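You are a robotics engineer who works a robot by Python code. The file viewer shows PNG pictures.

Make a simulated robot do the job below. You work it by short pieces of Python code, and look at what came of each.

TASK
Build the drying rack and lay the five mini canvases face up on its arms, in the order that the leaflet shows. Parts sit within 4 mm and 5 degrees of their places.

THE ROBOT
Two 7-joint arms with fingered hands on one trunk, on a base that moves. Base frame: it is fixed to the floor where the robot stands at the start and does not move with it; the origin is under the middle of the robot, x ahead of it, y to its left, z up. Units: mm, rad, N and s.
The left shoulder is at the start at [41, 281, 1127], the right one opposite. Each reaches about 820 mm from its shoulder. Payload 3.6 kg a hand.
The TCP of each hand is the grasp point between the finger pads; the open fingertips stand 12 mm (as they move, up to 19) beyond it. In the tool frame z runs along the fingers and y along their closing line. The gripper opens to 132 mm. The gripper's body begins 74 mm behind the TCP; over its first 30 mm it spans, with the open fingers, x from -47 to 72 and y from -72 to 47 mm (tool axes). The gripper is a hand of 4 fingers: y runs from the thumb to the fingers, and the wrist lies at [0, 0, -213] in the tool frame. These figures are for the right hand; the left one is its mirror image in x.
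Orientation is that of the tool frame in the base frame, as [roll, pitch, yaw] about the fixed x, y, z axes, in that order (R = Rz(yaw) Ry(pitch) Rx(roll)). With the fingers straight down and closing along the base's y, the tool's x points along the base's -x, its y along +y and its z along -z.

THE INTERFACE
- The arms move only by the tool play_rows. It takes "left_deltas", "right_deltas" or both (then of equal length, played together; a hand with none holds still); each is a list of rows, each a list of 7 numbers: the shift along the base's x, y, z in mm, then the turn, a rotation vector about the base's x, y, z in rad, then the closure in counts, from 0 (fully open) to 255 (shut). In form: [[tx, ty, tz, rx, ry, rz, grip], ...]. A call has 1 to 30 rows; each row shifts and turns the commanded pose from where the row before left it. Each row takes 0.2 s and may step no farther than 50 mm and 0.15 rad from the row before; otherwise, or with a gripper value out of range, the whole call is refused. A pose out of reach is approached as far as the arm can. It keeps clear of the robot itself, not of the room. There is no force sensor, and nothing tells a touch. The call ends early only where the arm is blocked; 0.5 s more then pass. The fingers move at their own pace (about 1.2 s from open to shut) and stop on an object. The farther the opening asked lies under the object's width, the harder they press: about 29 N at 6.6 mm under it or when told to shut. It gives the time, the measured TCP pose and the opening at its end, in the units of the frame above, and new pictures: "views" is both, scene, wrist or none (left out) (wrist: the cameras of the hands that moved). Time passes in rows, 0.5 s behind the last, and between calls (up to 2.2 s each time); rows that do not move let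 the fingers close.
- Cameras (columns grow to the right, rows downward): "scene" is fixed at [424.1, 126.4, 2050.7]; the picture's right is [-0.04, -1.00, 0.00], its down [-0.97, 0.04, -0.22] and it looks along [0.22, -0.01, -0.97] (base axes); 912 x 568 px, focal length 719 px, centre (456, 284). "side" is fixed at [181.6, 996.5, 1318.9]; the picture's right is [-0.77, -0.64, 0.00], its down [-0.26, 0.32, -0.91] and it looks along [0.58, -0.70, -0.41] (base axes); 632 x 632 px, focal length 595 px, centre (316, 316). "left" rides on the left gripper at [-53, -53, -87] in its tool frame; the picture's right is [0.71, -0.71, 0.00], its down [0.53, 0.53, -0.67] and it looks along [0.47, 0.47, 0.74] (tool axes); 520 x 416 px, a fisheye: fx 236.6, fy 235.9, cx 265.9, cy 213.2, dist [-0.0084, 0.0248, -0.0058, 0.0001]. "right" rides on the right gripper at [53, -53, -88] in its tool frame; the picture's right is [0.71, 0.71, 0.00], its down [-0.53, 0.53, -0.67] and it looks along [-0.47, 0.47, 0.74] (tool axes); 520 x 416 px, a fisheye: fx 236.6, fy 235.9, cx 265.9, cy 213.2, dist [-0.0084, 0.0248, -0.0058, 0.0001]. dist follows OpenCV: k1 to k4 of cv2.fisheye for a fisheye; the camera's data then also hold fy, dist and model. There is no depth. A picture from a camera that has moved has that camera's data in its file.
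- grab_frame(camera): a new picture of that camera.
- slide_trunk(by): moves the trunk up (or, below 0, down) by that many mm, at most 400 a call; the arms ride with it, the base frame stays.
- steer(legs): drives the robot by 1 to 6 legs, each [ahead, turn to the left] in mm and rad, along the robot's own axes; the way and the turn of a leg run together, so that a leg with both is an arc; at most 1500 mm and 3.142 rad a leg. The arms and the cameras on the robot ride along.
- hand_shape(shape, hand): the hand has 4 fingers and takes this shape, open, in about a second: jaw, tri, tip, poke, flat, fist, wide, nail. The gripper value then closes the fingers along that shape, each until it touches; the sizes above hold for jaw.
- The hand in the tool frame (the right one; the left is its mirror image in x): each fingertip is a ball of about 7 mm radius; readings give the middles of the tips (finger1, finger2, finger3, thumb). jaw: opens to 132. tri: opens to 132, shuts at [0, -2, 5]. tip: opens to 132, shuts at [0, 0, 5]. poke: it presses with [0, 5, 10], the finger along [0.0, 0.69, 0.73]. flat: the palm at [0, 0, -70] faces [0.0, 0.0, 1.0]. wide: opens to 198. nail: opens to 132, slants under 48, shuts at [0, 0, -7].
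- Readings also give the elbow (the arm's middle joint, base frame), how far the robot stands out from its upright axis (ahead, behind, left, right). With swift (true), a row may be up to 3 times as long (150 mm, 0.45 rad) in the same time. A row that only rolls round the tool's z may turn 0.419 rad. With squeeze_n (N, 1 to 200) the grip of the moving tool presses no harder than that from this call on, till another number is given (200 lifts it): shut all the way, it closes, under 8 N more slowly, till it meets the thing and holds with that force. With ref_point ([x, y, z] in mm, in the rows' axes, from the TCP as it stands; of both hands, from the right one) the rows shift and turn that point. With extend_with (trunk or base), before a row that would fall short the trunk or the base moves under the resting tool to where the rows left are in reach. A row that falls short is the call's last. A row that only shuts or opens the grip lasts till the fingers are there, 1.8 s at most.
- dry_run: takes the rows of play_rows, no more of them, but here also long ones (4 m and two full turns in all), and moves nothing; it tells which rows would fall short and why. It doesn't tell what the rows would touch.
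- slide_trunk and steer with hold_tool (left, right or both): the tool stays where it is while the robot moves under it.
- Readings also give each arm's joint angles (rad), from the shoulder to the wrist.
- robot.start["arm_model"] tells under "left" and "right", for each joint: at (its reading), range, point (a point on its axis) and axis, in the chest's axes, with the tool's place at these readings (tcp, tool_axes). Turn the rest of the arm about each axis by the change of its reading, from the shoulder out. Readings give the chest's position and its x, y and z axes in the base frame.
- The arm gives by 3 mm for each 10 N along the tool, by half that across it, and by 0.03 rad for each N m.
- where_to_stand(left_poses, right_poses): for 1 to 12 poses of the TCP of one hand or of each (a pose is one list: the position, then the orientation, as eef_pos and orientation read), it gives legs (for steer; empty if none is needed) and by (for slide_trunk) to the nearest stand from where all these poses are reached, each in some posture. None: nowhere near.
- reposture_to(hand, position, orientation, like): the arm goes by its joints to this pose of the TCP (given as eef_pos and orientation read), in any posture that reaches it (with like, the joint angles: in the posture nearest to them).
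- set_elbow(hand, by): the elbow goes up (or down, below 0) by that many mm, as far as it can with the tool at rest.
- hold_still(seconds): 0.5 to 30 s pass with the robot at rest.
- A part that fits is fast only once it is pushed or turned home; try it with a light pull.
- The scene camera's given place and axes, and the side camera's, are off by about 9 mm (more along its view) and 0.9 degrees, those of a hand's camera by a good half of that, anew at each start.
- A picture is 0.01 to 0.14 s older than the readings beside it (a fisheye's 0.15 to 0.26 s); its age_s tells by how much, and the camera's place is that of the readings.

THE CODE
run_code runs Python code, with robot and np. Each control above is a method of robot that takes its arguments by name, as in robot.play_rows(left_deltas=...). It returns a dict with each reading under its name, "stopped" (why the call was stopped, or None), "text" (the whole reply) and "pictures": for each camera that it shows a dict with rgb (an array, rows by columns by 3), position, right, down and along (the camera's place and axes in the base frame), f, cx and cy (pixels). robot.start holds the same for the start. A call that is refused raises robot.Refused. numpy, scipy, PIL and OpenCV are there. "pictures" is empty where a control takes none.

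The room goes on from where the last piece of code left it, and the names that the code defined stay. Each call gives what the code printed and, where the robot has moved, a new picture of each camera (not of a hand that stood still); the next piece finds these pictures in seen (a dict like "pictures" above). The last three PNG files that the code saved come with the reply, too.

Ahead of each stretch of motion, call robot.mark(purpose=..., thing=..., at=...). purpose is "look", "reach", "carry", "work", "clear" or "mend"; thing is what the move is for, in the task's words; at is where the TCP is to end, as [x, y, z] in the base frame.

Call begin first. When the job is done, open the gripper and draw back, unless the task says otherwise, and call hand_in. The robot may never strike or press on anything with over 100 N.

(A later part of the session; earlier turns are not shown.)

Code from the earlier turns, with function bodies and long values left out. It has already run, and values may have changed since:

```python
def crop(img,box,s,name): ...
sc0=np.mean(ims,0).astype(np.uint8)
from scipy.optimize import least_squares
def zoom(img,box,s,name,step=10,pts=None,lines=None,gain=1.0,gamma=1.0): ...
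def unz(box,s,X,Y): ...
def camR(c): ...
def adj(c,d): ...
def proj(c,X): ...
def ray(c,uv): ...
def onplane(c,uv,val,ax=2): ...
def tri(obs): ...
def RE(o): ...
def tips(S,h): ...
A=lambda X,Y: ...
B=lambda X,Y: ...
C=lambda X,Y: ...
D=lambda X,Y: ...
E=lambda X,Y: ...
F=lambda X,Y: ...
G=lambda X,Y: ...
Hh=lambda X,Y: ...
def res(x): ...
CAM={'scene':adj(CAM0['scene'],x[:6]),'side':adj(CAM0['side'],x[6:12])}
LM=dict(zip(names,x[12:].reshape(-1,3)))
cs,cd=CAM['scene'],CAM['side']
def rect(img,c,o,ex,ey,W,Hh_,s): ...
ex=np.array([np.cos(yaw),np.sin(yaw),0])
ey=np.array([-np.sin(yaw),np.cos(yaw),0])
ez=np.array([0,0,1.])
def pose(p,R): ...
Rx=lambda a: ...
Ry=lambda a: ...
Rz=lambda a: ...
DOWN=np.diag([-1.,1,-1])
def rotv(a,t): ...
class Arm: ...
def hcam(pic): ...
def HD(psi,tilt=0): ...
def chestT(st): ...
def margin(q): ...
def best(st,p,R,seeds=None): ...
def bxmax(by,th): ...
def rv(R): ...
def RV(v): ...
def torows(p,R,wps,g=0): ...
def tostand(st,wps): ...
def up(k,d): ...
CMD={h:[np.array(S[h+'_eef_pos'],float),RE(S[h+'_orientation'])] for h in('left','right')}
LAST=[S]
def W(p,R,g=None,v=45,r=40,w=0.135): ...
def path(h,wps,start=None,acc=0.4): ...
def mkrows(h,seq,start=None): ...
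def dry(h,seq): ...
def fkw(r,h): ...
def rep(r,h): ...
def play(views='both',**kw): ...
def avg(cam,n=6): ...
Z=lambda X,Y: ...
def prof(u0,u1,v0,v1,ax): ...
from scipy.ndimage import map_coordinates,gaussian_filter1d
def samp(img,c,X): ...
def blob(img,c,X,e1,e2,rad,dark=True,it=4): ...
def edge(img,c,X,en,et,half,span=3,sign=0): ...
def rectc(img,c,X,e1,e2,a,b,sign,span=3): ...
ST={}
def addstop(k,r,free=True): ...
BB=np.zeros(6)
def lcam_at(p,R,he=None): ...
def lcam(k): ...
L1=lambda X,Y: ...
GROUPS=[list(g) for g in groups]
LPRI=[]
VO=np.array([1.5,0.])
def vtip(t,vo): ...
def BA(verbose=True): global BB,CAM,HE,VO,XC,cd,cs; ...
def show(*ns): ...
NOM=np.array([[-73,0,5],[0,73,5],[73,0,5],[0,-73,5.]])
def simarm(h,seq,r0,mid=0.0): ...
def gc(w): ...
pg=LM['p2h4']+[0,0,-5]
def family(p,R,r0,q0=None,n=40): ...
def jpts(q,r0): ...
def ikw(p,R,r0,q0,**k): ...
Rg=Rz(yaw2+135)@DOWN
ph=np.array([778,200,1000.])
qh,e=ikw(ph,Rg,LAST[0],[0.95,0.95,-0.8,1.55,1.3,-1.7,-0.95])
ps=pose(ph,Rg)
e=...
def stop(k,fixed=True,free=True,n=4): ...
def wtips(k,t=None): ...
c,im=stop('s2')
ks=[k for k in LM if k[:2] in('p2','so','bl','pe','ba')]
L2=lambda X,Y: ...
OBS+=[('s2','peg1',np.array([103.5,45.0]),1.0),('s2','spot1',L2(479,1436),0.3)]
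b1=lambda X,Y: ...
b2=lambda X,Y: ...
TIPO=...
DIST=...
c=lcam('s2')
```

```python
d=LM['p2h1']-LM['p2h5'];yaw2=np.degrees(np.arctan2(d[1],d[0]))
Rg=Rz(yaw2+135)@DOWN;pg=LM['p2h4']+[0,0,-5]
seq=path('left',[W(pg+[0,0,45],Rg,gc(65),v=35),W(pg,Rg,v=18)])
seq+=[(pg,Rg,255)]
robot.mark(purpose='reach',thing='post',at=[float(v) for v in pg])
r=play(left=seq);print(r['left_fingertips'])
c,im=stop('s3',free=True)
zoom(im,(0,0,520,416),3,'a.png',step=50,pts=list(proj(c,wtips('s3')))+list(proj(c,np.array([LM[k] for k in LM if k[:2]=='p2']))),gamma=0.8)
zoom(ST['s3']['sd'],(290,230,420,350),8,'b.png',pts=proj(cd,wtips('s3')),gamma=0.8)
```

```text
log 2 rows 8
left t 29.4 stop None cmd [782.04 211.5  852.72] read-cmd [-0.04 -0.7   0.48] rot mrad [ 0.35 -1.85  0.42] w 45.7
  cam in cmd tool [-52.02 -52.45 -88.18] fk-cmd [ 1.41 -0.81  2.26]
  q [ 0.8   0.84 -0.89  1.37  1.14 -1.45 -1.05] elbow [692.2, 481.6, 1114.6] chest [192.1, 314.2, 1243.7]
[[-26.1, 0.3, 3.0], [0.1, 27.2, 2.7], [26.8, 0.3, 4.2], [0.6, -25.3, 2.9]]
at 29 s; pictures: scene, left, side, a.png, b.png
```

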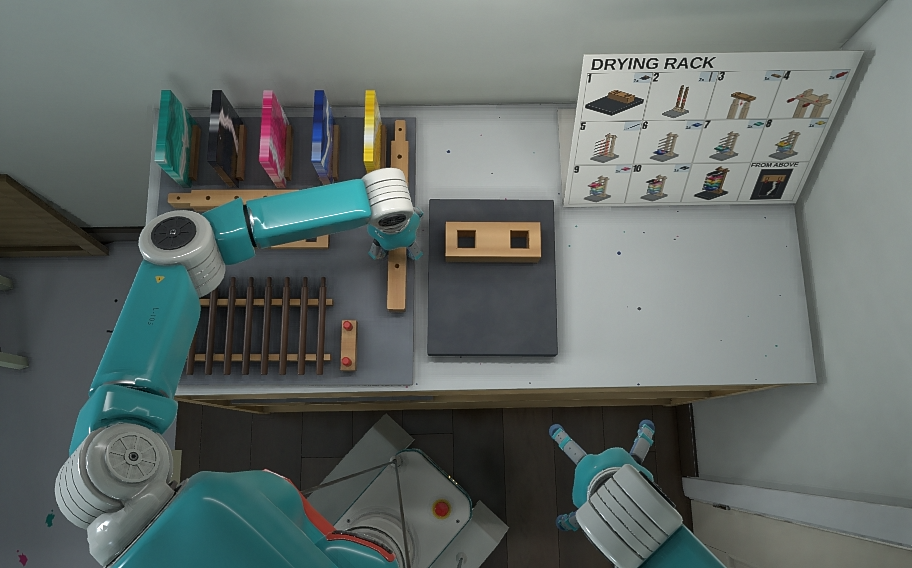

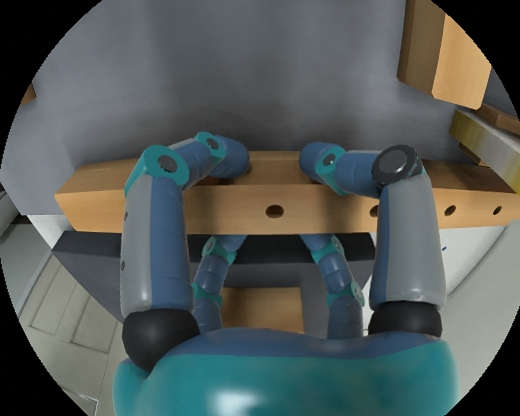

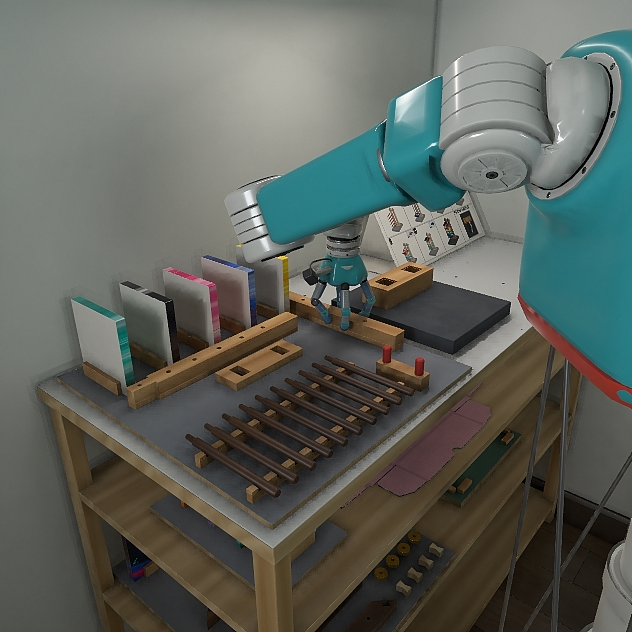

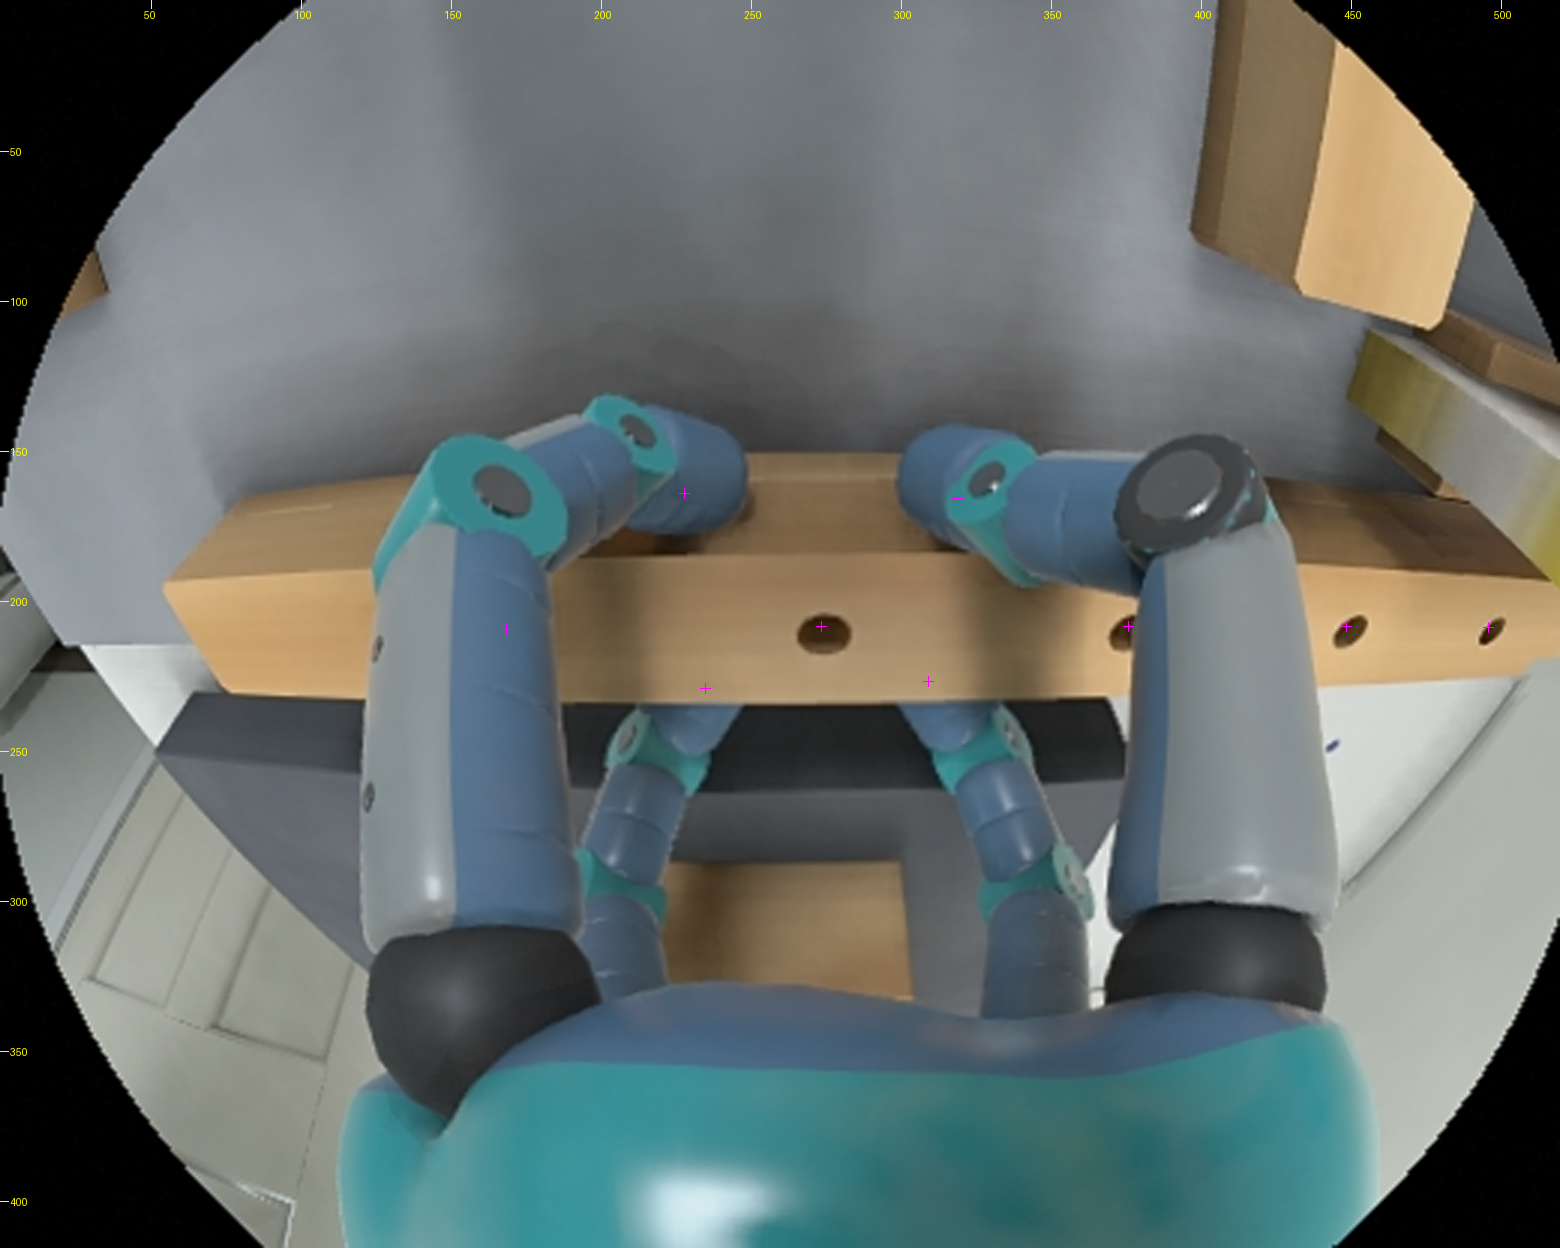

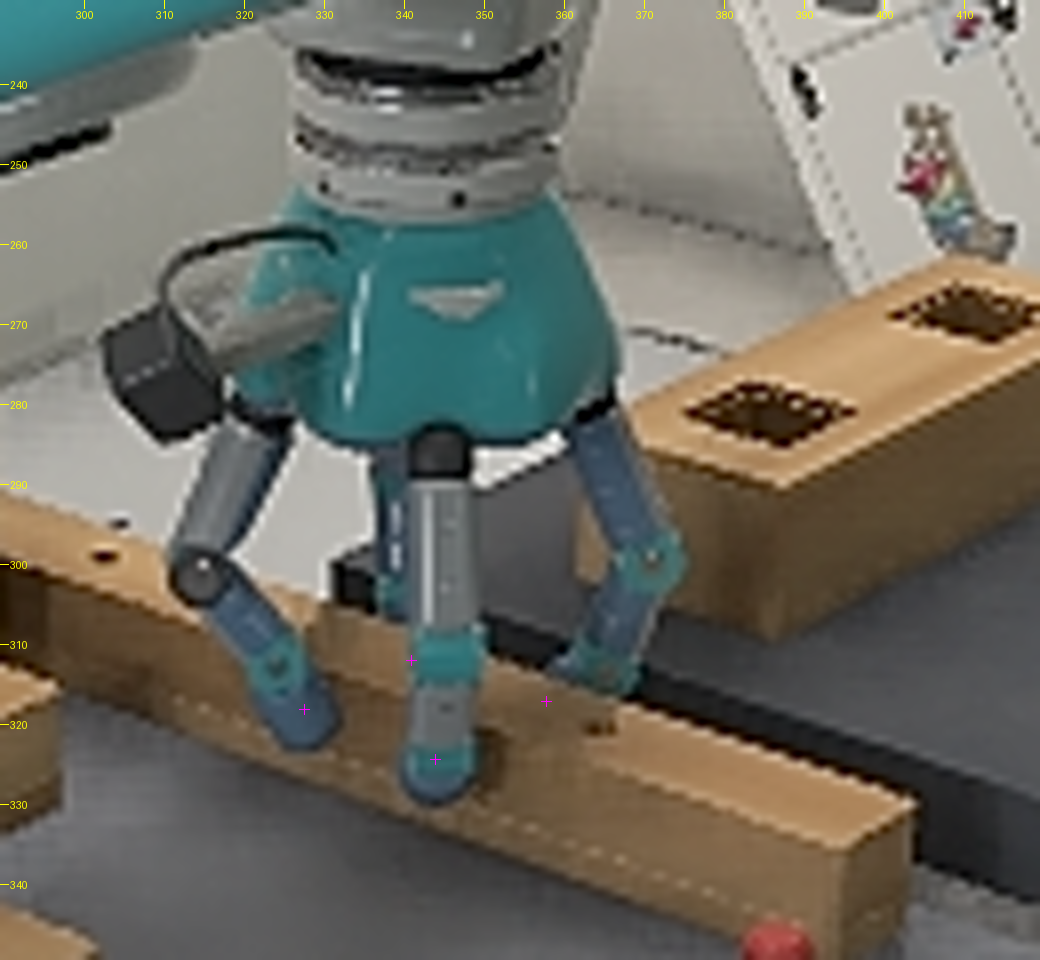

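```python
d=LM['sockL']-LM['sockR'];print('sock yaw',np.degrees(np.arctan2(-d[0],d[1])));d=LM['baseFL']-LM['baseNL'];print(np.degrees(np.arctan2(d[1],d[0])))
YAW=-2.1;ex,ey=Rz(YAW)[:,0],Rz(YAW)[:,1]
Rput=Rz(YAW)@Ry(-90)@Rz(135)@DOWN
ppre=LM['sockR']-8.5*ex+[0,0,125+14]
seq=path('left',[W(pg+[0,0,70],Rg,r=45,v=30),W([775,70,1030],Rz(YAW)@Ry(-42)@Rz(135)@DOWN,r=70,w=0.12),W(ppre+[0,0,15],Rput,r=15,w=0.12),W(ppre,Rput,v=15)])
print(len(seq),dry('left',seq))
for o,s in list(zip(simarm('left',seq,LAST[0],0.01),seq))[::2]:
    foot=s[0]+s[1]@Rg.T@(-125*ex+[0,0,-25]);top=s[0]+s[1]@Rg.T@(222*ex)
    print(o[0],o[1].round(),round(o[2],1),foot.round(),top.round())
```

```text
sock yaw -2.1642008993542783
-2.071283282832648
18 every row is in reach
[ 0.81  0.85 -0.89  1.4   1.16 -1.46 -1.04] [ 696.  484. 1121.] 0.0 [657. 216. 839.] [1004.  203.  864.]
[ 0.88  0.91 -0.88  1.5   1.2  -1.54 -0.97] [ 707.  486. 1147.] 0.0 [658. 210. 889.] [1003.  197.  926.]
[ 1.01  0.86 -0.97  1.59  1.03 -1.6  -0.78] [ 711.  453. 1167.] 0.0 [665. 166. 904.] [ 994.  154. 1017.]
[ 1.13  0.77 -1.08  1.6   0.85 -1.66 -0.65] [ 707.  409. 1183.] 0.0 [679. 121. 913.] [ 973.  111. 1098.]
[ 1.23  0.67 -1.2   1.57  0.68 -1.72 -0.55] [ 696.  369. 1196.] 0.0 [696.  84. 917.] [ 942.   76. 1164.]
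[ 1.3   0.56 -1.33  1.51  0.51 -1.77 -0.46] [ 680.  335. 1200.] 0.0 [717.  56. 916.] [ 900.   50. 1211.]
[ 1.33  0.46 -1.46  1.42  0.34 -1.82 -0.39] [ 660.  306. 1195.] 0.0 [740.  35. 912.] [ 851.   32. 1241.]
[ 1.34  0.33 -1.58  1.27  0.19 -1.86 -0.33] [ 634.  279. 1184.] 0.0 [764.  15. 913.] [ 797.   15. 1259.]
[ 1.32  0.21 -1.67  1.08  0.07 -1.86 -0.3 ] [ 606.  261. 1164.] 0.0 [781.   1. 908.] [ 756.    3. 1255.]
at 29 s; pictures: scene, side
```

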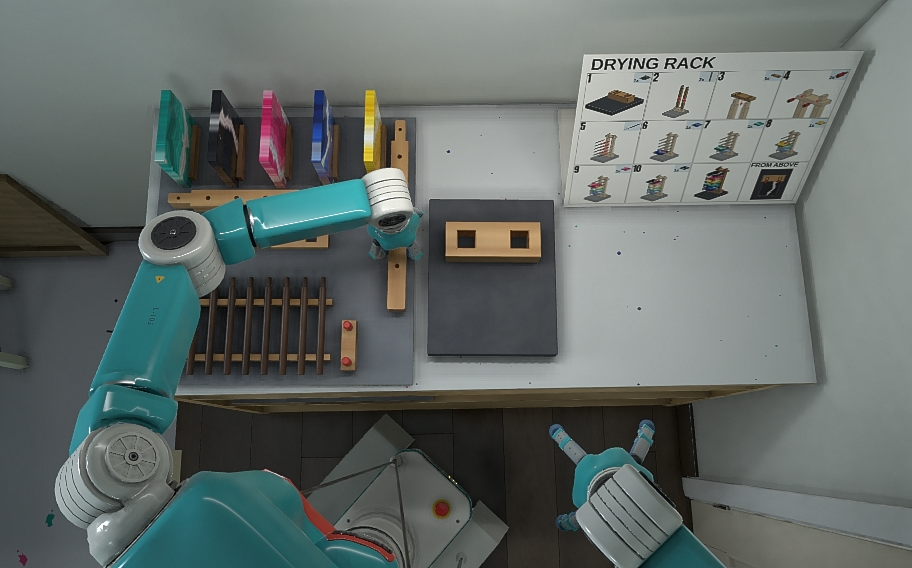

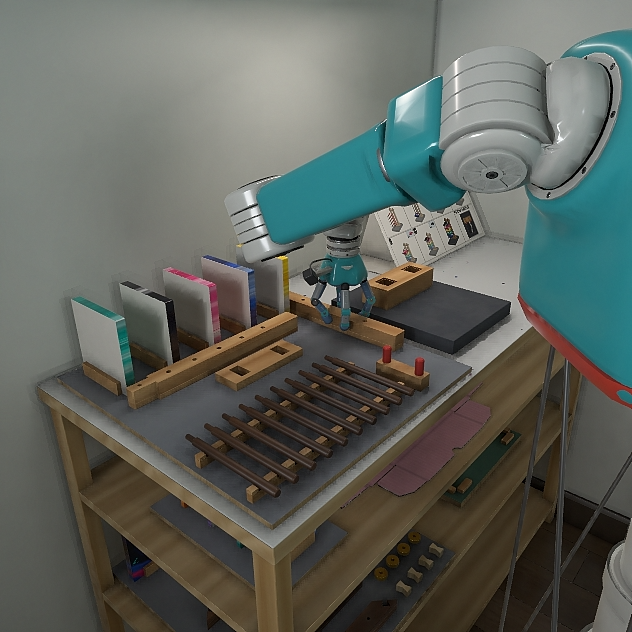

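```python
robot.mark(purpose='carry',thing='post',at=[float(v) for v in ppre-[0,0,55]])
r=play(left=seq);print(r['left_fingertips'])
c,im=stop('s4')
zoom(im,(0,0,520,416),3,'a.png',step=50,pts=list(proj(c,np.array([LM[k] for k in LM if k[:2] in('so','bl','ba')]))),gamma=0.8)
zoom(ST['s4']['sd'],(350,100,500,320),6,'b.png',pts=proj(cd,wtips('s4')),gamma=0.8)
zoom(ST['s4']['sc'],(440,130,600,290),7,'c.png',pts=proj(cs,wtips('s4')),gamma=0.8)
```

```text
log 3 rows 18
left t 34.3 stop None cmd [ 756.36    2.23 1027.46] read-cmd [-0.06  0.37 -0.16] rot mrad [3.45 1.44 3.89] w 45.5
  cam in cmd tool [-52.74 -53.65 -87.18] fk-cmd [0.9  0.4  1.79]
  q [ 1.26  0.21 -1.58  1.07 -0.04 -1.85 -0.36] elbow [603.5, 266.5, 1151.9] chest [192.1, 314.0, 1243.7]
[[-26.1, 0.3, 3.0], [0.1, 27.2, 2.7], [27.5, 0.2, 3.0], [0.6, -25.3, 2.9]]
at 34 s; pictures: scene, left, side, a.png, b.png, c.png
```

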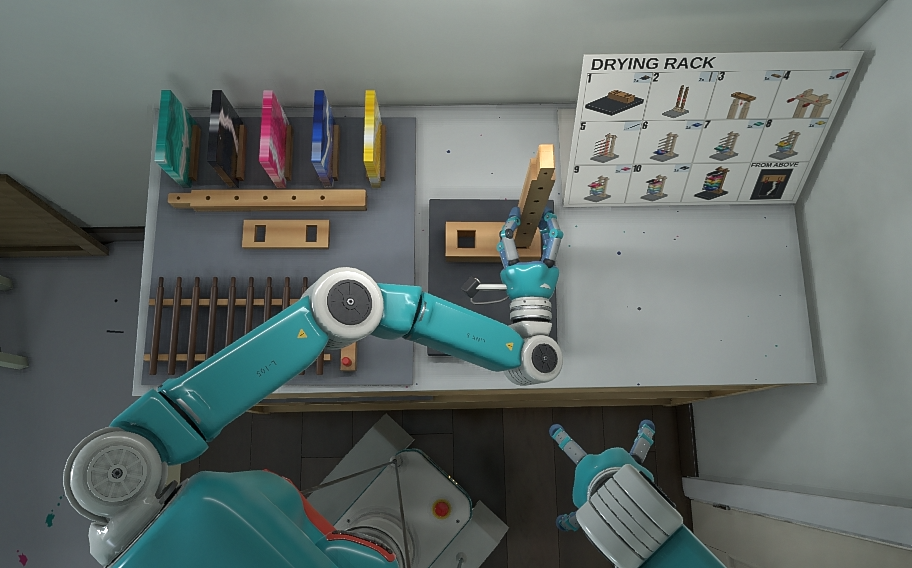

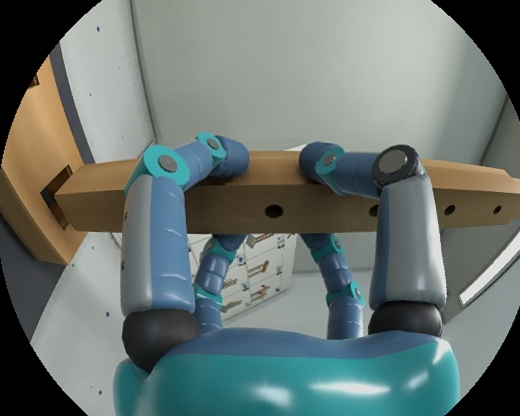

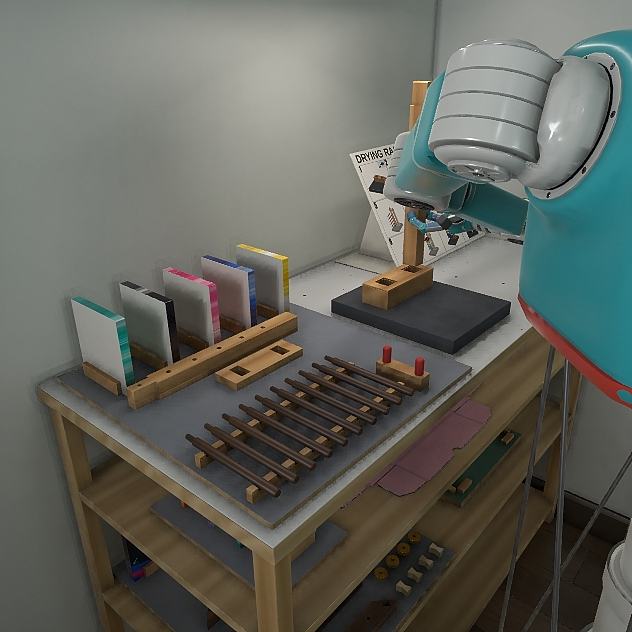

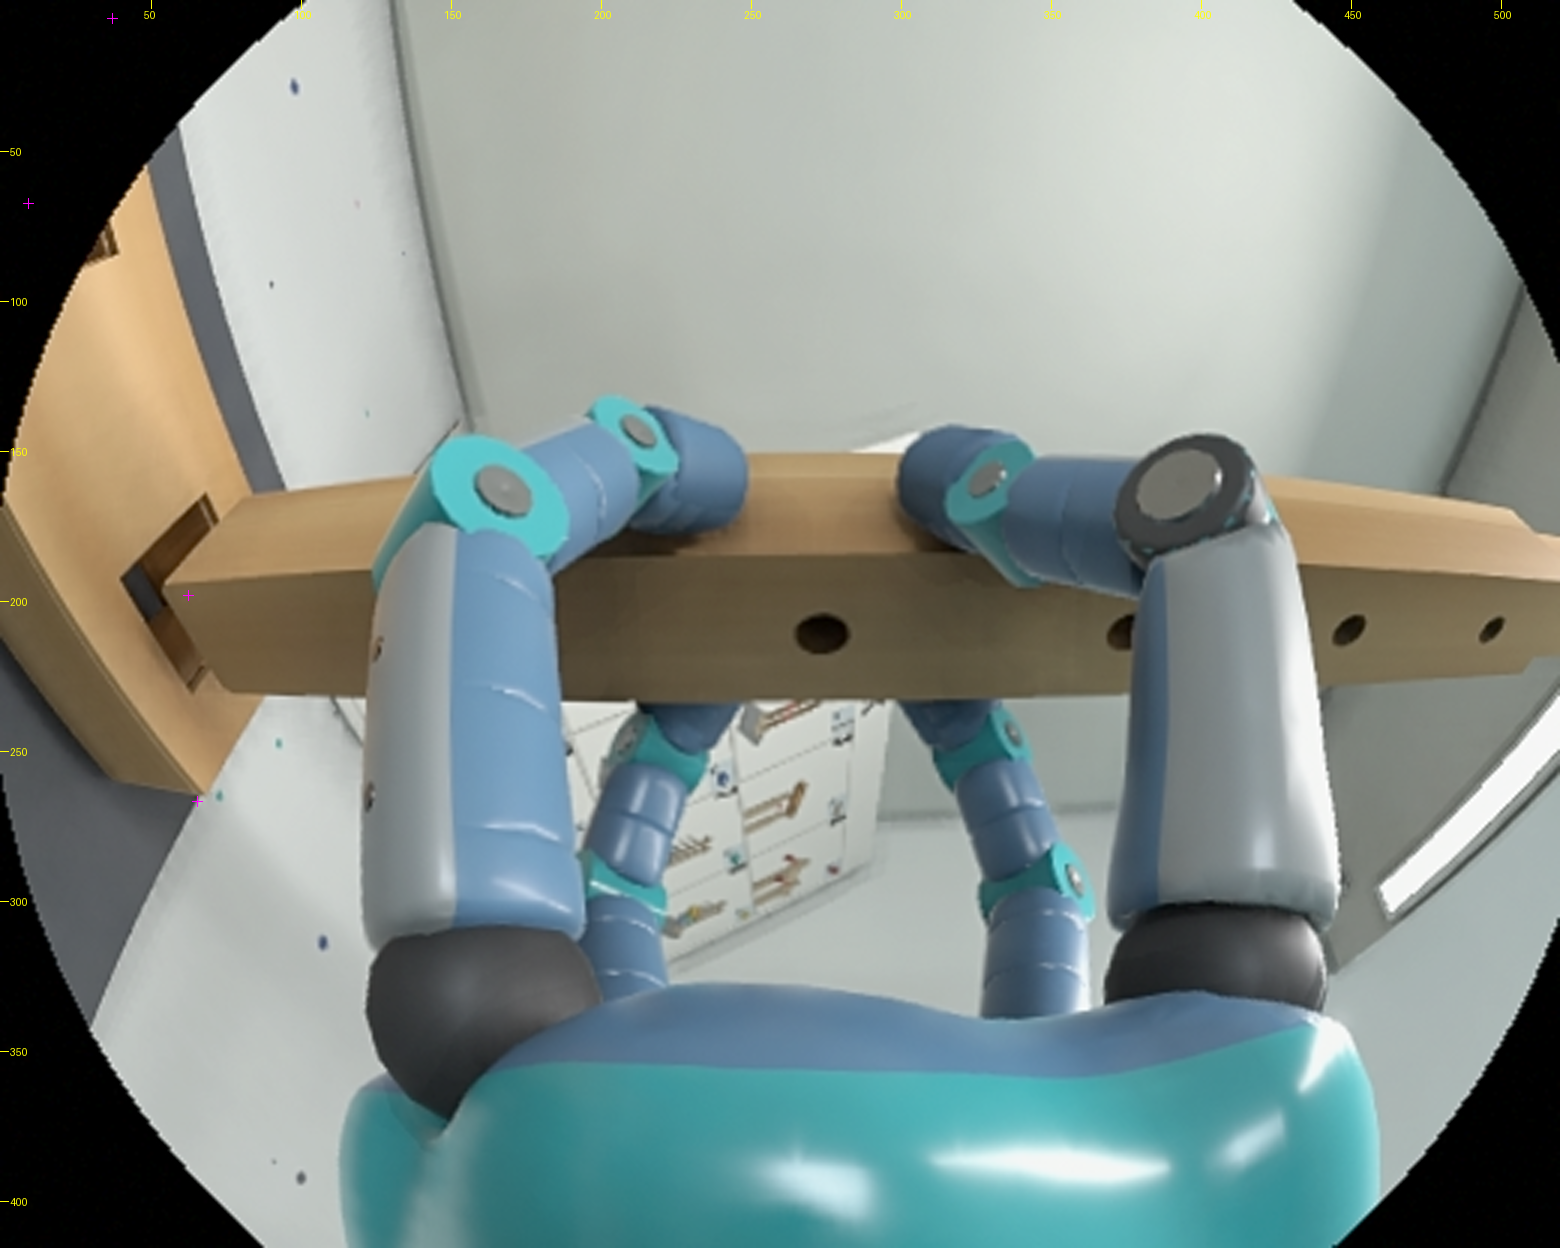

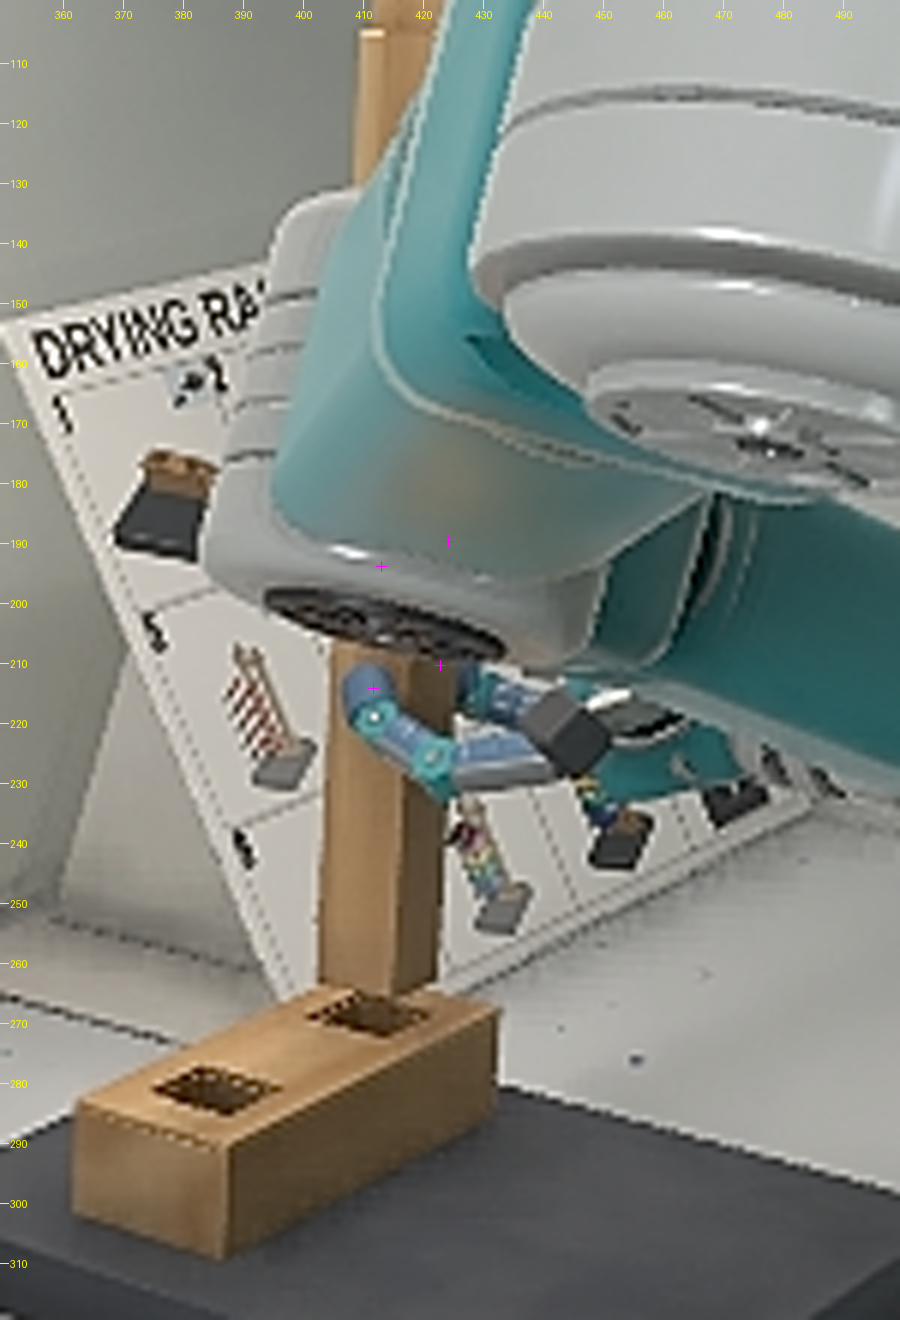

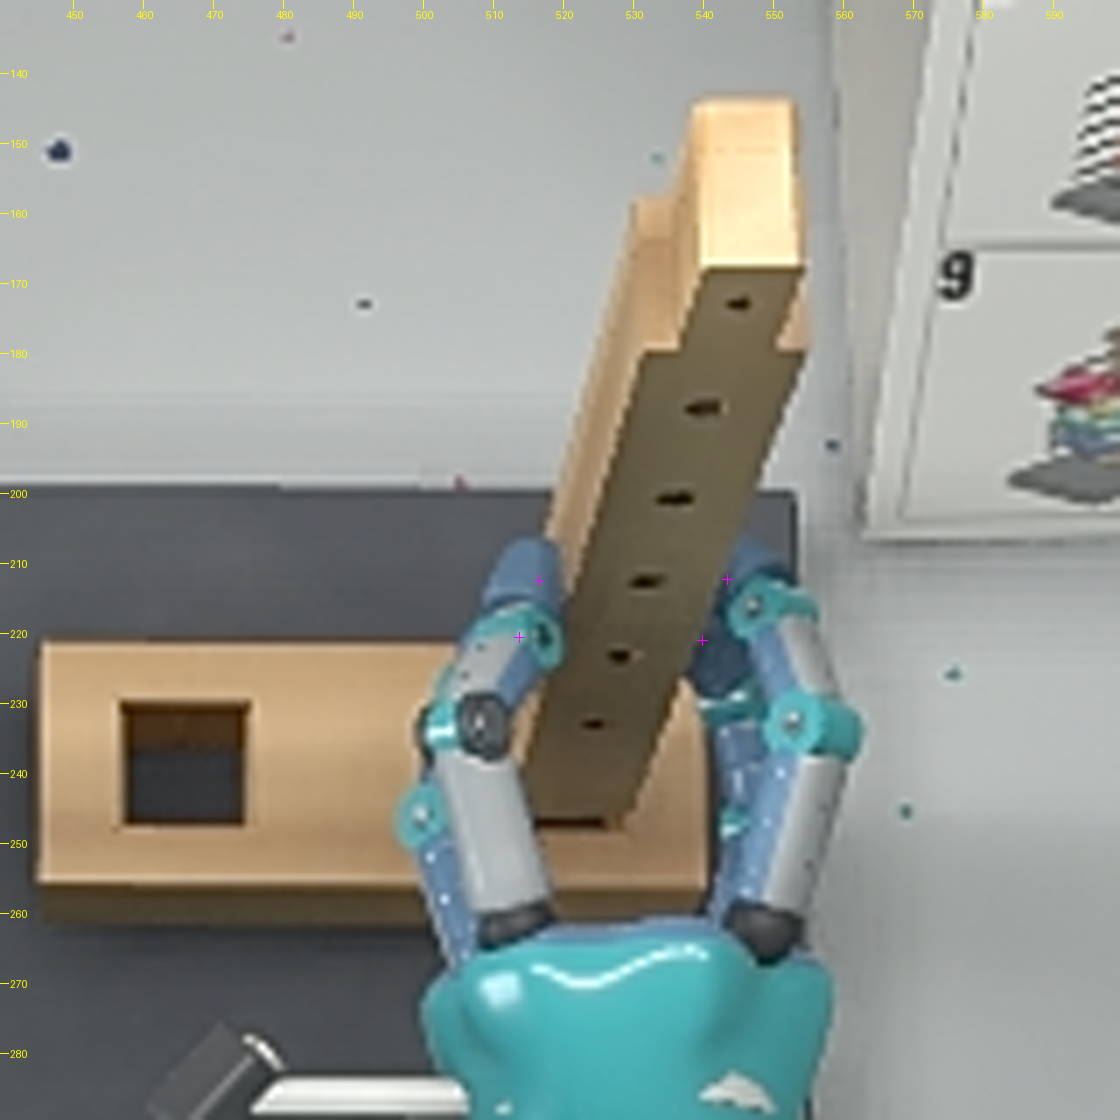

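```python
def imedge(img,uv,n,t,span=3,half=1.5):
    s=np.arange(-span-1.5,span+1.51,0.25);tt=np.linspace(-half,half,5)
    U=uv+s[:,None,None]*n+tt[None,:,None]*t
    g=np.stack([map_coordinates(img[...,k].astype(float),[U[...,1],U[...,0]],order=1,mode='nearest').mean(1) for k in range(3)],1)
    d=np.linalg.norm(np.gradient(gaussian_filter1d(g,1.5,axis=0),axis=0),axis=1)*4
    m=np.abs(s)<=span;i=np.argmax(np.where(m,d,-1));a=b=i
    while a>0 and 0.5*d[i]<d[a-1]<=d[a]+1e-9:a-=1
    while b<len(s)-1 and 0.5*d[i]<d[b+1]<=d[b]+1e-9:b+=1
    w=d[a:b+1]-0.5*d[i];return float((s[a:b+1]*w).sum()/(w.sum()+1e-9)),d[i]
def fit(model,x0,sig,spans=(5,2.5,1.5),step=5,ming=4,verbose=True):
    """model(x)-> (segments [(cam,img,A,B,sigma)], points [(cam,X,uv,sigma)])"""
    x=np.array(x0,float);sig=np.array(sig,float)
    for span in spans:
        segs,pts=model(x);ms=[]
        for j,(c,img,A_,B_,sg) in enumerate(segs):
            n=max(2,int(np.linalg.norm(proj(c,A_)-proj(c,B_))/step));ts=(np.arange(n)+.5)/n;T=[];U=[];N=[]
            for t in ts:
                X=A_+(B_-A_)*t;uv=proj(c,X);tg=proj(c,X+(B_-A_)*1e-3)-uv;tg/=np.linalg.norm(tg);nn=np.array([-tg[1],tg[0]])
                if not(2<uv[0]<img.shape[1]-3 and 2<uv[1]<img.shape[0]-3):continue
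                o,g=imedge(img,uv,nn,tg,span)
                if g>ming: T.append(t);U.append(uv+o*nn);N.append(nn)
            ms.append((np.array(T),np.array(U),np.array(N)))
        def res(x,split=False):
            segs,pts=model(x);r=[]
            for (c,img,A_,B_,sg),(T,U,N) in zip(segs,ms):
                r.append(((proj(c,A_+(B_-A_)*T[:,None])-U)*N).sum(1)/(1 if split else sg*max(1,len(T)/4)**.5) if len(T) else np.zeros(0))
            for c,X,uv,sg in pts: r.append((proj(c,X)-uv)/(1 if split else sg))
            if split:return r
            return np.concatenate(r+[(x-x0)/sig])
        sol=least_squares(res,x,loss='soft_l1',f_scale=1.0,x_scale=sig);x=sol.x
    fit.sd=np.sqrt(np.diag(np.linalg.inv(sol.jac.T@sol.jac)))
    if verbose:
        rr=res(x,True);ns=len(segs)
        print('seg res',' '.join('%.1f/%.1f'%(np.median(r),r.std()) if len(r) else '-' for r in rr[:ns]));print('pt res',np.array(rr[ns:]).round(1).tolist());print('x',x,'\nsd',fit.sd)
    return x
def lines(model,x,cam): return [proj(c,A_+(B_-A_)*np.linspace(0,1,8)[:,None]) for c,img,A_,B_,sg in model(x)[0] if c is cam]
RK=Rz(YAW)
zoom(im,(20,130,140,280),9,'a.png',gamma=0.8)
print('s3 foot', [ (onplane(lcam('s3'),unz((0,0),3,*p),859)-onplane(lcam('s3'),unz((0,0),3,824,634),859))@RK for p in[(163,584),(231,692)]])
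for k in ('spot1','spot2'): print(proj(c,LM[k]))
```

```text
s3 foot [array([-122.99,   14.18,    0.  ]), array([-122.47,  -14.66,    0.  ])]
[106.2  314.65]
[ 99.06 393.06]
at 34 s; pictures: a.png
```

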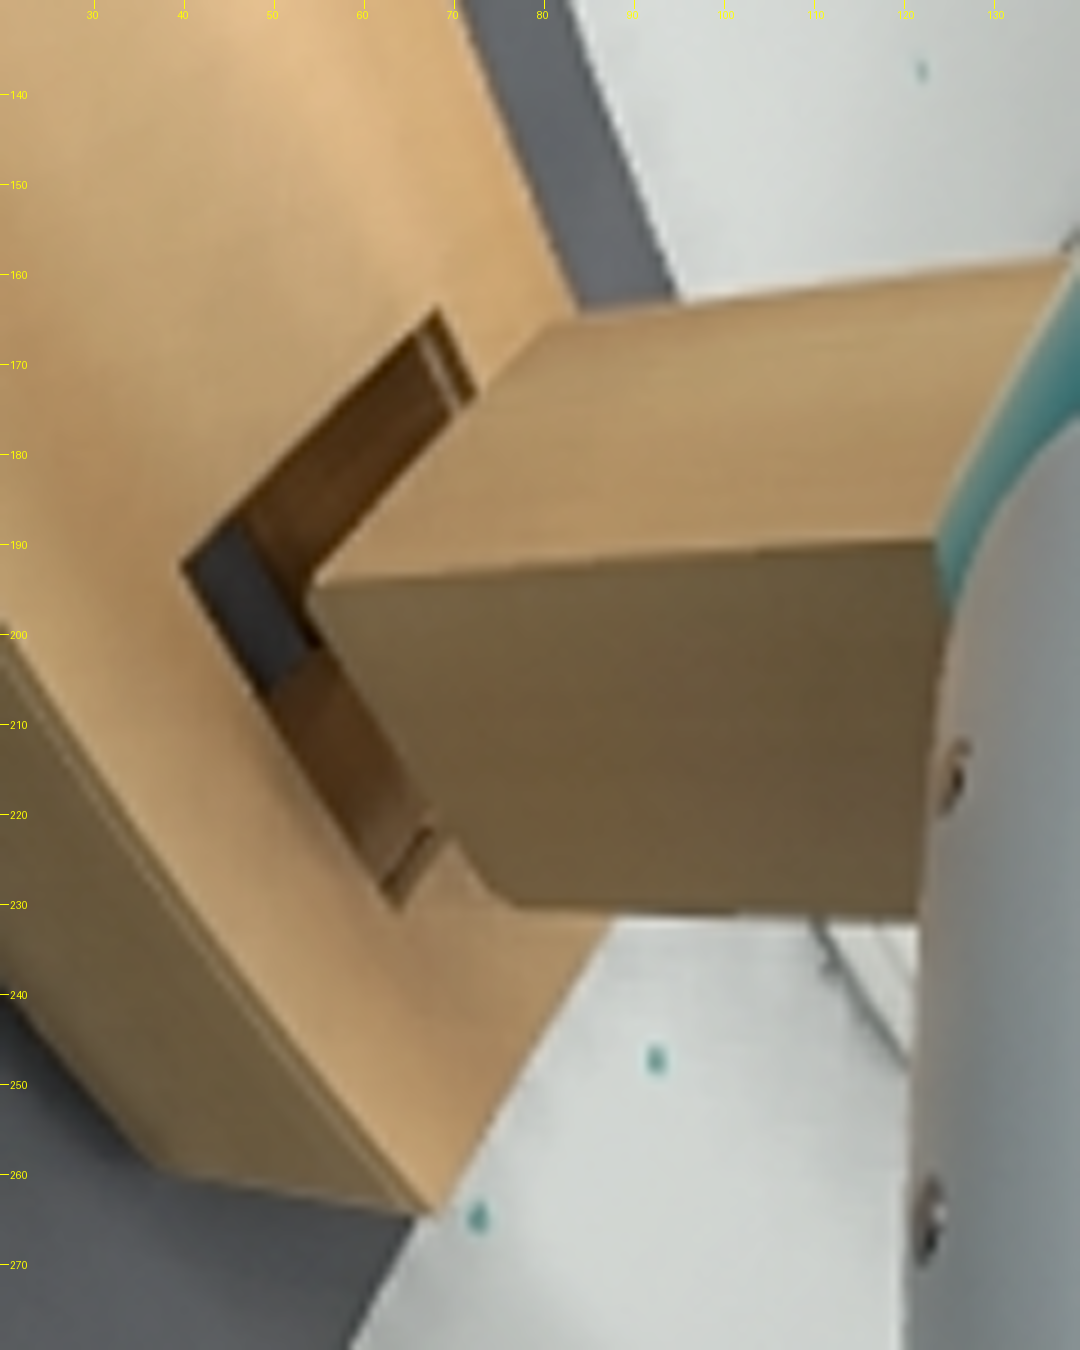

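```python
L4=lambda X,Y:unz((20,130),9,X,Y);Z3=lambda X,Y:unz((0,0),3,X,Y)
def newlm(n,obs,z=None):
    cams=lambda k:CAM[k] if k in CAM else lcam(k)
    LM[n]=tri([(cams(o[0]),o[1]) for o in obs]) if z is None else onplane(cams(obs[0][0]),obs[0][1],z)
    for o in obs: OBS.append((o[0],n,np.array(o[1],float),o[2]))
newlm('sRnl',[('s2',L2(411,1223),.4),('s4',L4(179,567),.3),('scene',A(722,469),.5)]);newlm('sRfl',[('s2',L2(569,1223),.4),('s4',L4(437,307),.3),('scene',A(720,321),.5)]);newlm('sRnr',[('s2',L2(410,1317),.4),('s4',L4(397,912),.4),('scene',A(875,470),.5)])
GROUPS[1]+=['sRnl','sRfl','sRnr'];LPRI.append(lambda L,ps:((L('sRfl')+L('sRnr'))/2-L('sockR'))/0.1)
OBS+=[('s4','blkNR',L4(446,1216),.6)]
for k in('spot1','spot2'):
    OBS.append(('s4',k,blob(im,c,onplane(c,Z3(323,942) if k=='spot1' else Z3(301,1178),819),ex,ey,9),.3))
X=onplane(cs,(448,151),819);newlm('spot3',[('scene',blob(sc0,cs,X,ex,ey,8),.3),('s4',blob(im,c,onplane(c,Z3(294,87),819),ex,ey,9),.3)]);GROUPS[7].append('spot3')
OBS+=[('s3','baseNL',Z3(156,751),.7)]
S4=lambda X,Y:unz((440,130),7,X,Y)
for j,(a,b) in {4:((822,633),(619,656)),2:((1349,630),(675,499)),1:((1491,629),(703,408))}.items():
    X=tri([(c,Z3(*a)),(cs,S4(*b))]);newlm(f'q4h{j}',[('s4',blob(im,c,onplane(c,Z3(*a),X[0],0),ey,ez,7),.2),('scene',S4(*b),.4)])
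DIST+=[('q4h4','q4h2',100,.1),('q4h2','q4h1',50,.1)]
BA();show('sockL','sockR','baseNL','q4h4','q4h2','q4h1','p1h3','sRnl','sRfl','sRnr');print(ST['s4']['p']-ST['s4']['pc'],1000*rv(ST['s4']['R']@ST['s4']['Rc'].T))
def postmodel(k,hid=(4,2,1),zr=((3,45),(120,135),(215,290)),extra=True):
    c=lcam(k);im=ST[k]['img']
    def model(x,pts=None):
        R=RV(x[3:6])@RK;T=lambda *v:x[:3]+R@np.array(v,float);sg=[]
        for a,b in zr:
            for xy in((-15,15),(-15,-15),(15,15)): sg.append((c,im,T(*xy,a),T(*xy,b),.3))
        sg+=[(c,im,T(-15,12,x[6]),T(-15,0,x[6]),.3),(c,im,T(-12,15,x[6]),T(5,15,x[6]),.3)]
        if extra:
            for xy in((-15,15),(-15,-15),(15,15)): sg.append((cd,ST[k]['sd'],T(*xy,6),T(*xy,70),.3))
            for xy in((-15,15),(-15,-15)): sg.append((cs,ST[k]['sc'],T(*xy,20 if xy[1]<0 else 60),T(*xy,290),.3))
        return sg,[(c,T(-15,0,325-50*j),uv,.2) for j,uv in model.h.items()]
    return model
m=postmodel('s4');m.h={j:[o[2] for o in OBS if o[0]=='s4' and o[1]==f'q4h{j}'][0] for j in(4,2,1)}
x0=np.r_[LM['q4h4']+15*ex-[0,0,125],0,0,0,1]
xp=fit(m,x0,[5,5,5,.05,.05,.05,2]);print('foot-socket',(xp[:3]-LM['sockR'])@RK,'tilt mrad',1000*xp[3:6])
zoom(im,(0,100,520,300),3,'a.png',step=50,lines=lines(m,xp,m(xp)[0][0][0]),gamma=0.8)
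```

```text
cost 59.9 n 252 HE [0.71 6.1  1.5 ] [2.18 0.57 3.86] sd [0.45 0.43 0.5 ] BB [-0.05 -0.12 -0.28] [ 0.59 -0.1   0.72] VO [ 1.68 -0.72]
sockL [768.25  91.92 888.84] +- [0.6  0.56 0.67]
sockR [764.92   1.99 888.86] +- [0.59 0.55 0.67]
baseNL [581.16 163.23 847.55] +- [0.67 0.73 0.79]
q4h4 [ 748.84    2.62 1026.66] +- [0.7  0.66 0.65]
q4h2 [ 749.75    2.49 1126.57] +- [0.6  0.56 0.66]
q4h1 [ 749.93    2.61 1176.53] +- [0.64 0.59 0.66]
p1h3 [863.22 440.7  857.73] +- [0.73 0.61 0.7 ]
sRnl [750.02  18.35 888.83] +- [0.61 0.56 0.67]
sRfl [781.59  17.52 888.88] +- [0.64 0.56 0.67]
sRnr [748.29 -13.57 888.85] +- [0.62 0.62 0.67]
[-0.44  0.06 -0.55] [4.36 3.04 3.66]
seg res 0.2/0.1 0.1/0.1 -0.0/0.4 0.0/0.1 0.1/0.8 0.0/0.1 -0.1/0.1 -0.0/0.1 0.0/0.1 -0.7/0.0 -0.6/0.1 -0.3/0.1 -0.1/0.1 -0.2/0.2 -0.6/0.3 -0.5/0.2
pt res [[0.1, 0.4], [-0.1, 0.2], [-0.1, 0.2]]
x [763.98   1.36 901.7   -0.     0.     0.02   0.69] 
sd [0.26 0.21 0.1  0.   0.   0.   0.64]
foot-socket [-0.92 -0.67 12.84] tilt mrad [-2.53  3.97 17.73]
at 34 s; pictures: a.png
```

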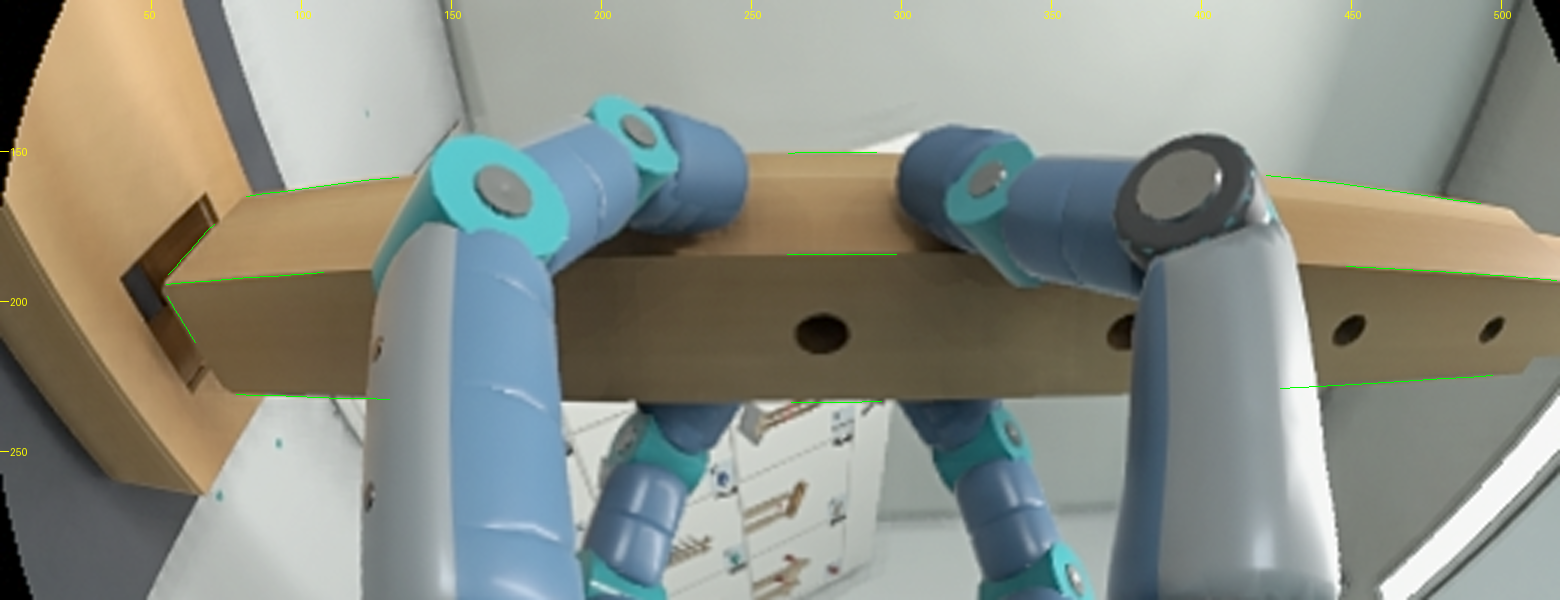

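```python
def corr(Xobj,rotv_,Xgoal,k):
    """new commanded pose that takes the point Xobj (seen at stop k) to Xgoal and undoes the turn rotv_"""
    dR=RV(-np.array(rotv_));p=np.array(Xgoal)+dR@(ST[k]['p']-Xobj)+(ST[k]['pc']-ST[k]['p']);return p,dR@ST[k]['Rc']
p1,R1=corr(xp[:3],xp[3:6]*[1,1,.7],LM['sockR']+[0,0,4],'s4')
seq=path('left',[W(p1,R1,v=6,r=1),W(p1-[0,0,11],R1,v=5)],acc=.6)
r=play(left=seq)
e=np.array(r['left_eef_pos'])-CMD['left'][0]
c,im=stop('s5',fixed=False,n=1);zoom(im,(20,130,160,280),7,'a.png',gamma=0.8)
```

```text
log 4 rows 5
left t 35.8 stop None cmd [ 756.82    2.65 1007.59] read-cmd [ 0.38 -0.95 -0.09] rot mrad [3.9  3.81 0.73] w 45.4
  cam in cmd tool [-52.64 -52.55 -84.67] fk-cmd [0.94 0.02 1.12]
  q [ 1.23  0.19 -1.6   1.02 -0.06 -1.81 -0.33] elbow [596.7, 268.7, 1135.3] chest [192.3, 313.9, 1243.6]
at 36 s; pictures: scene, left, side, a.png
```

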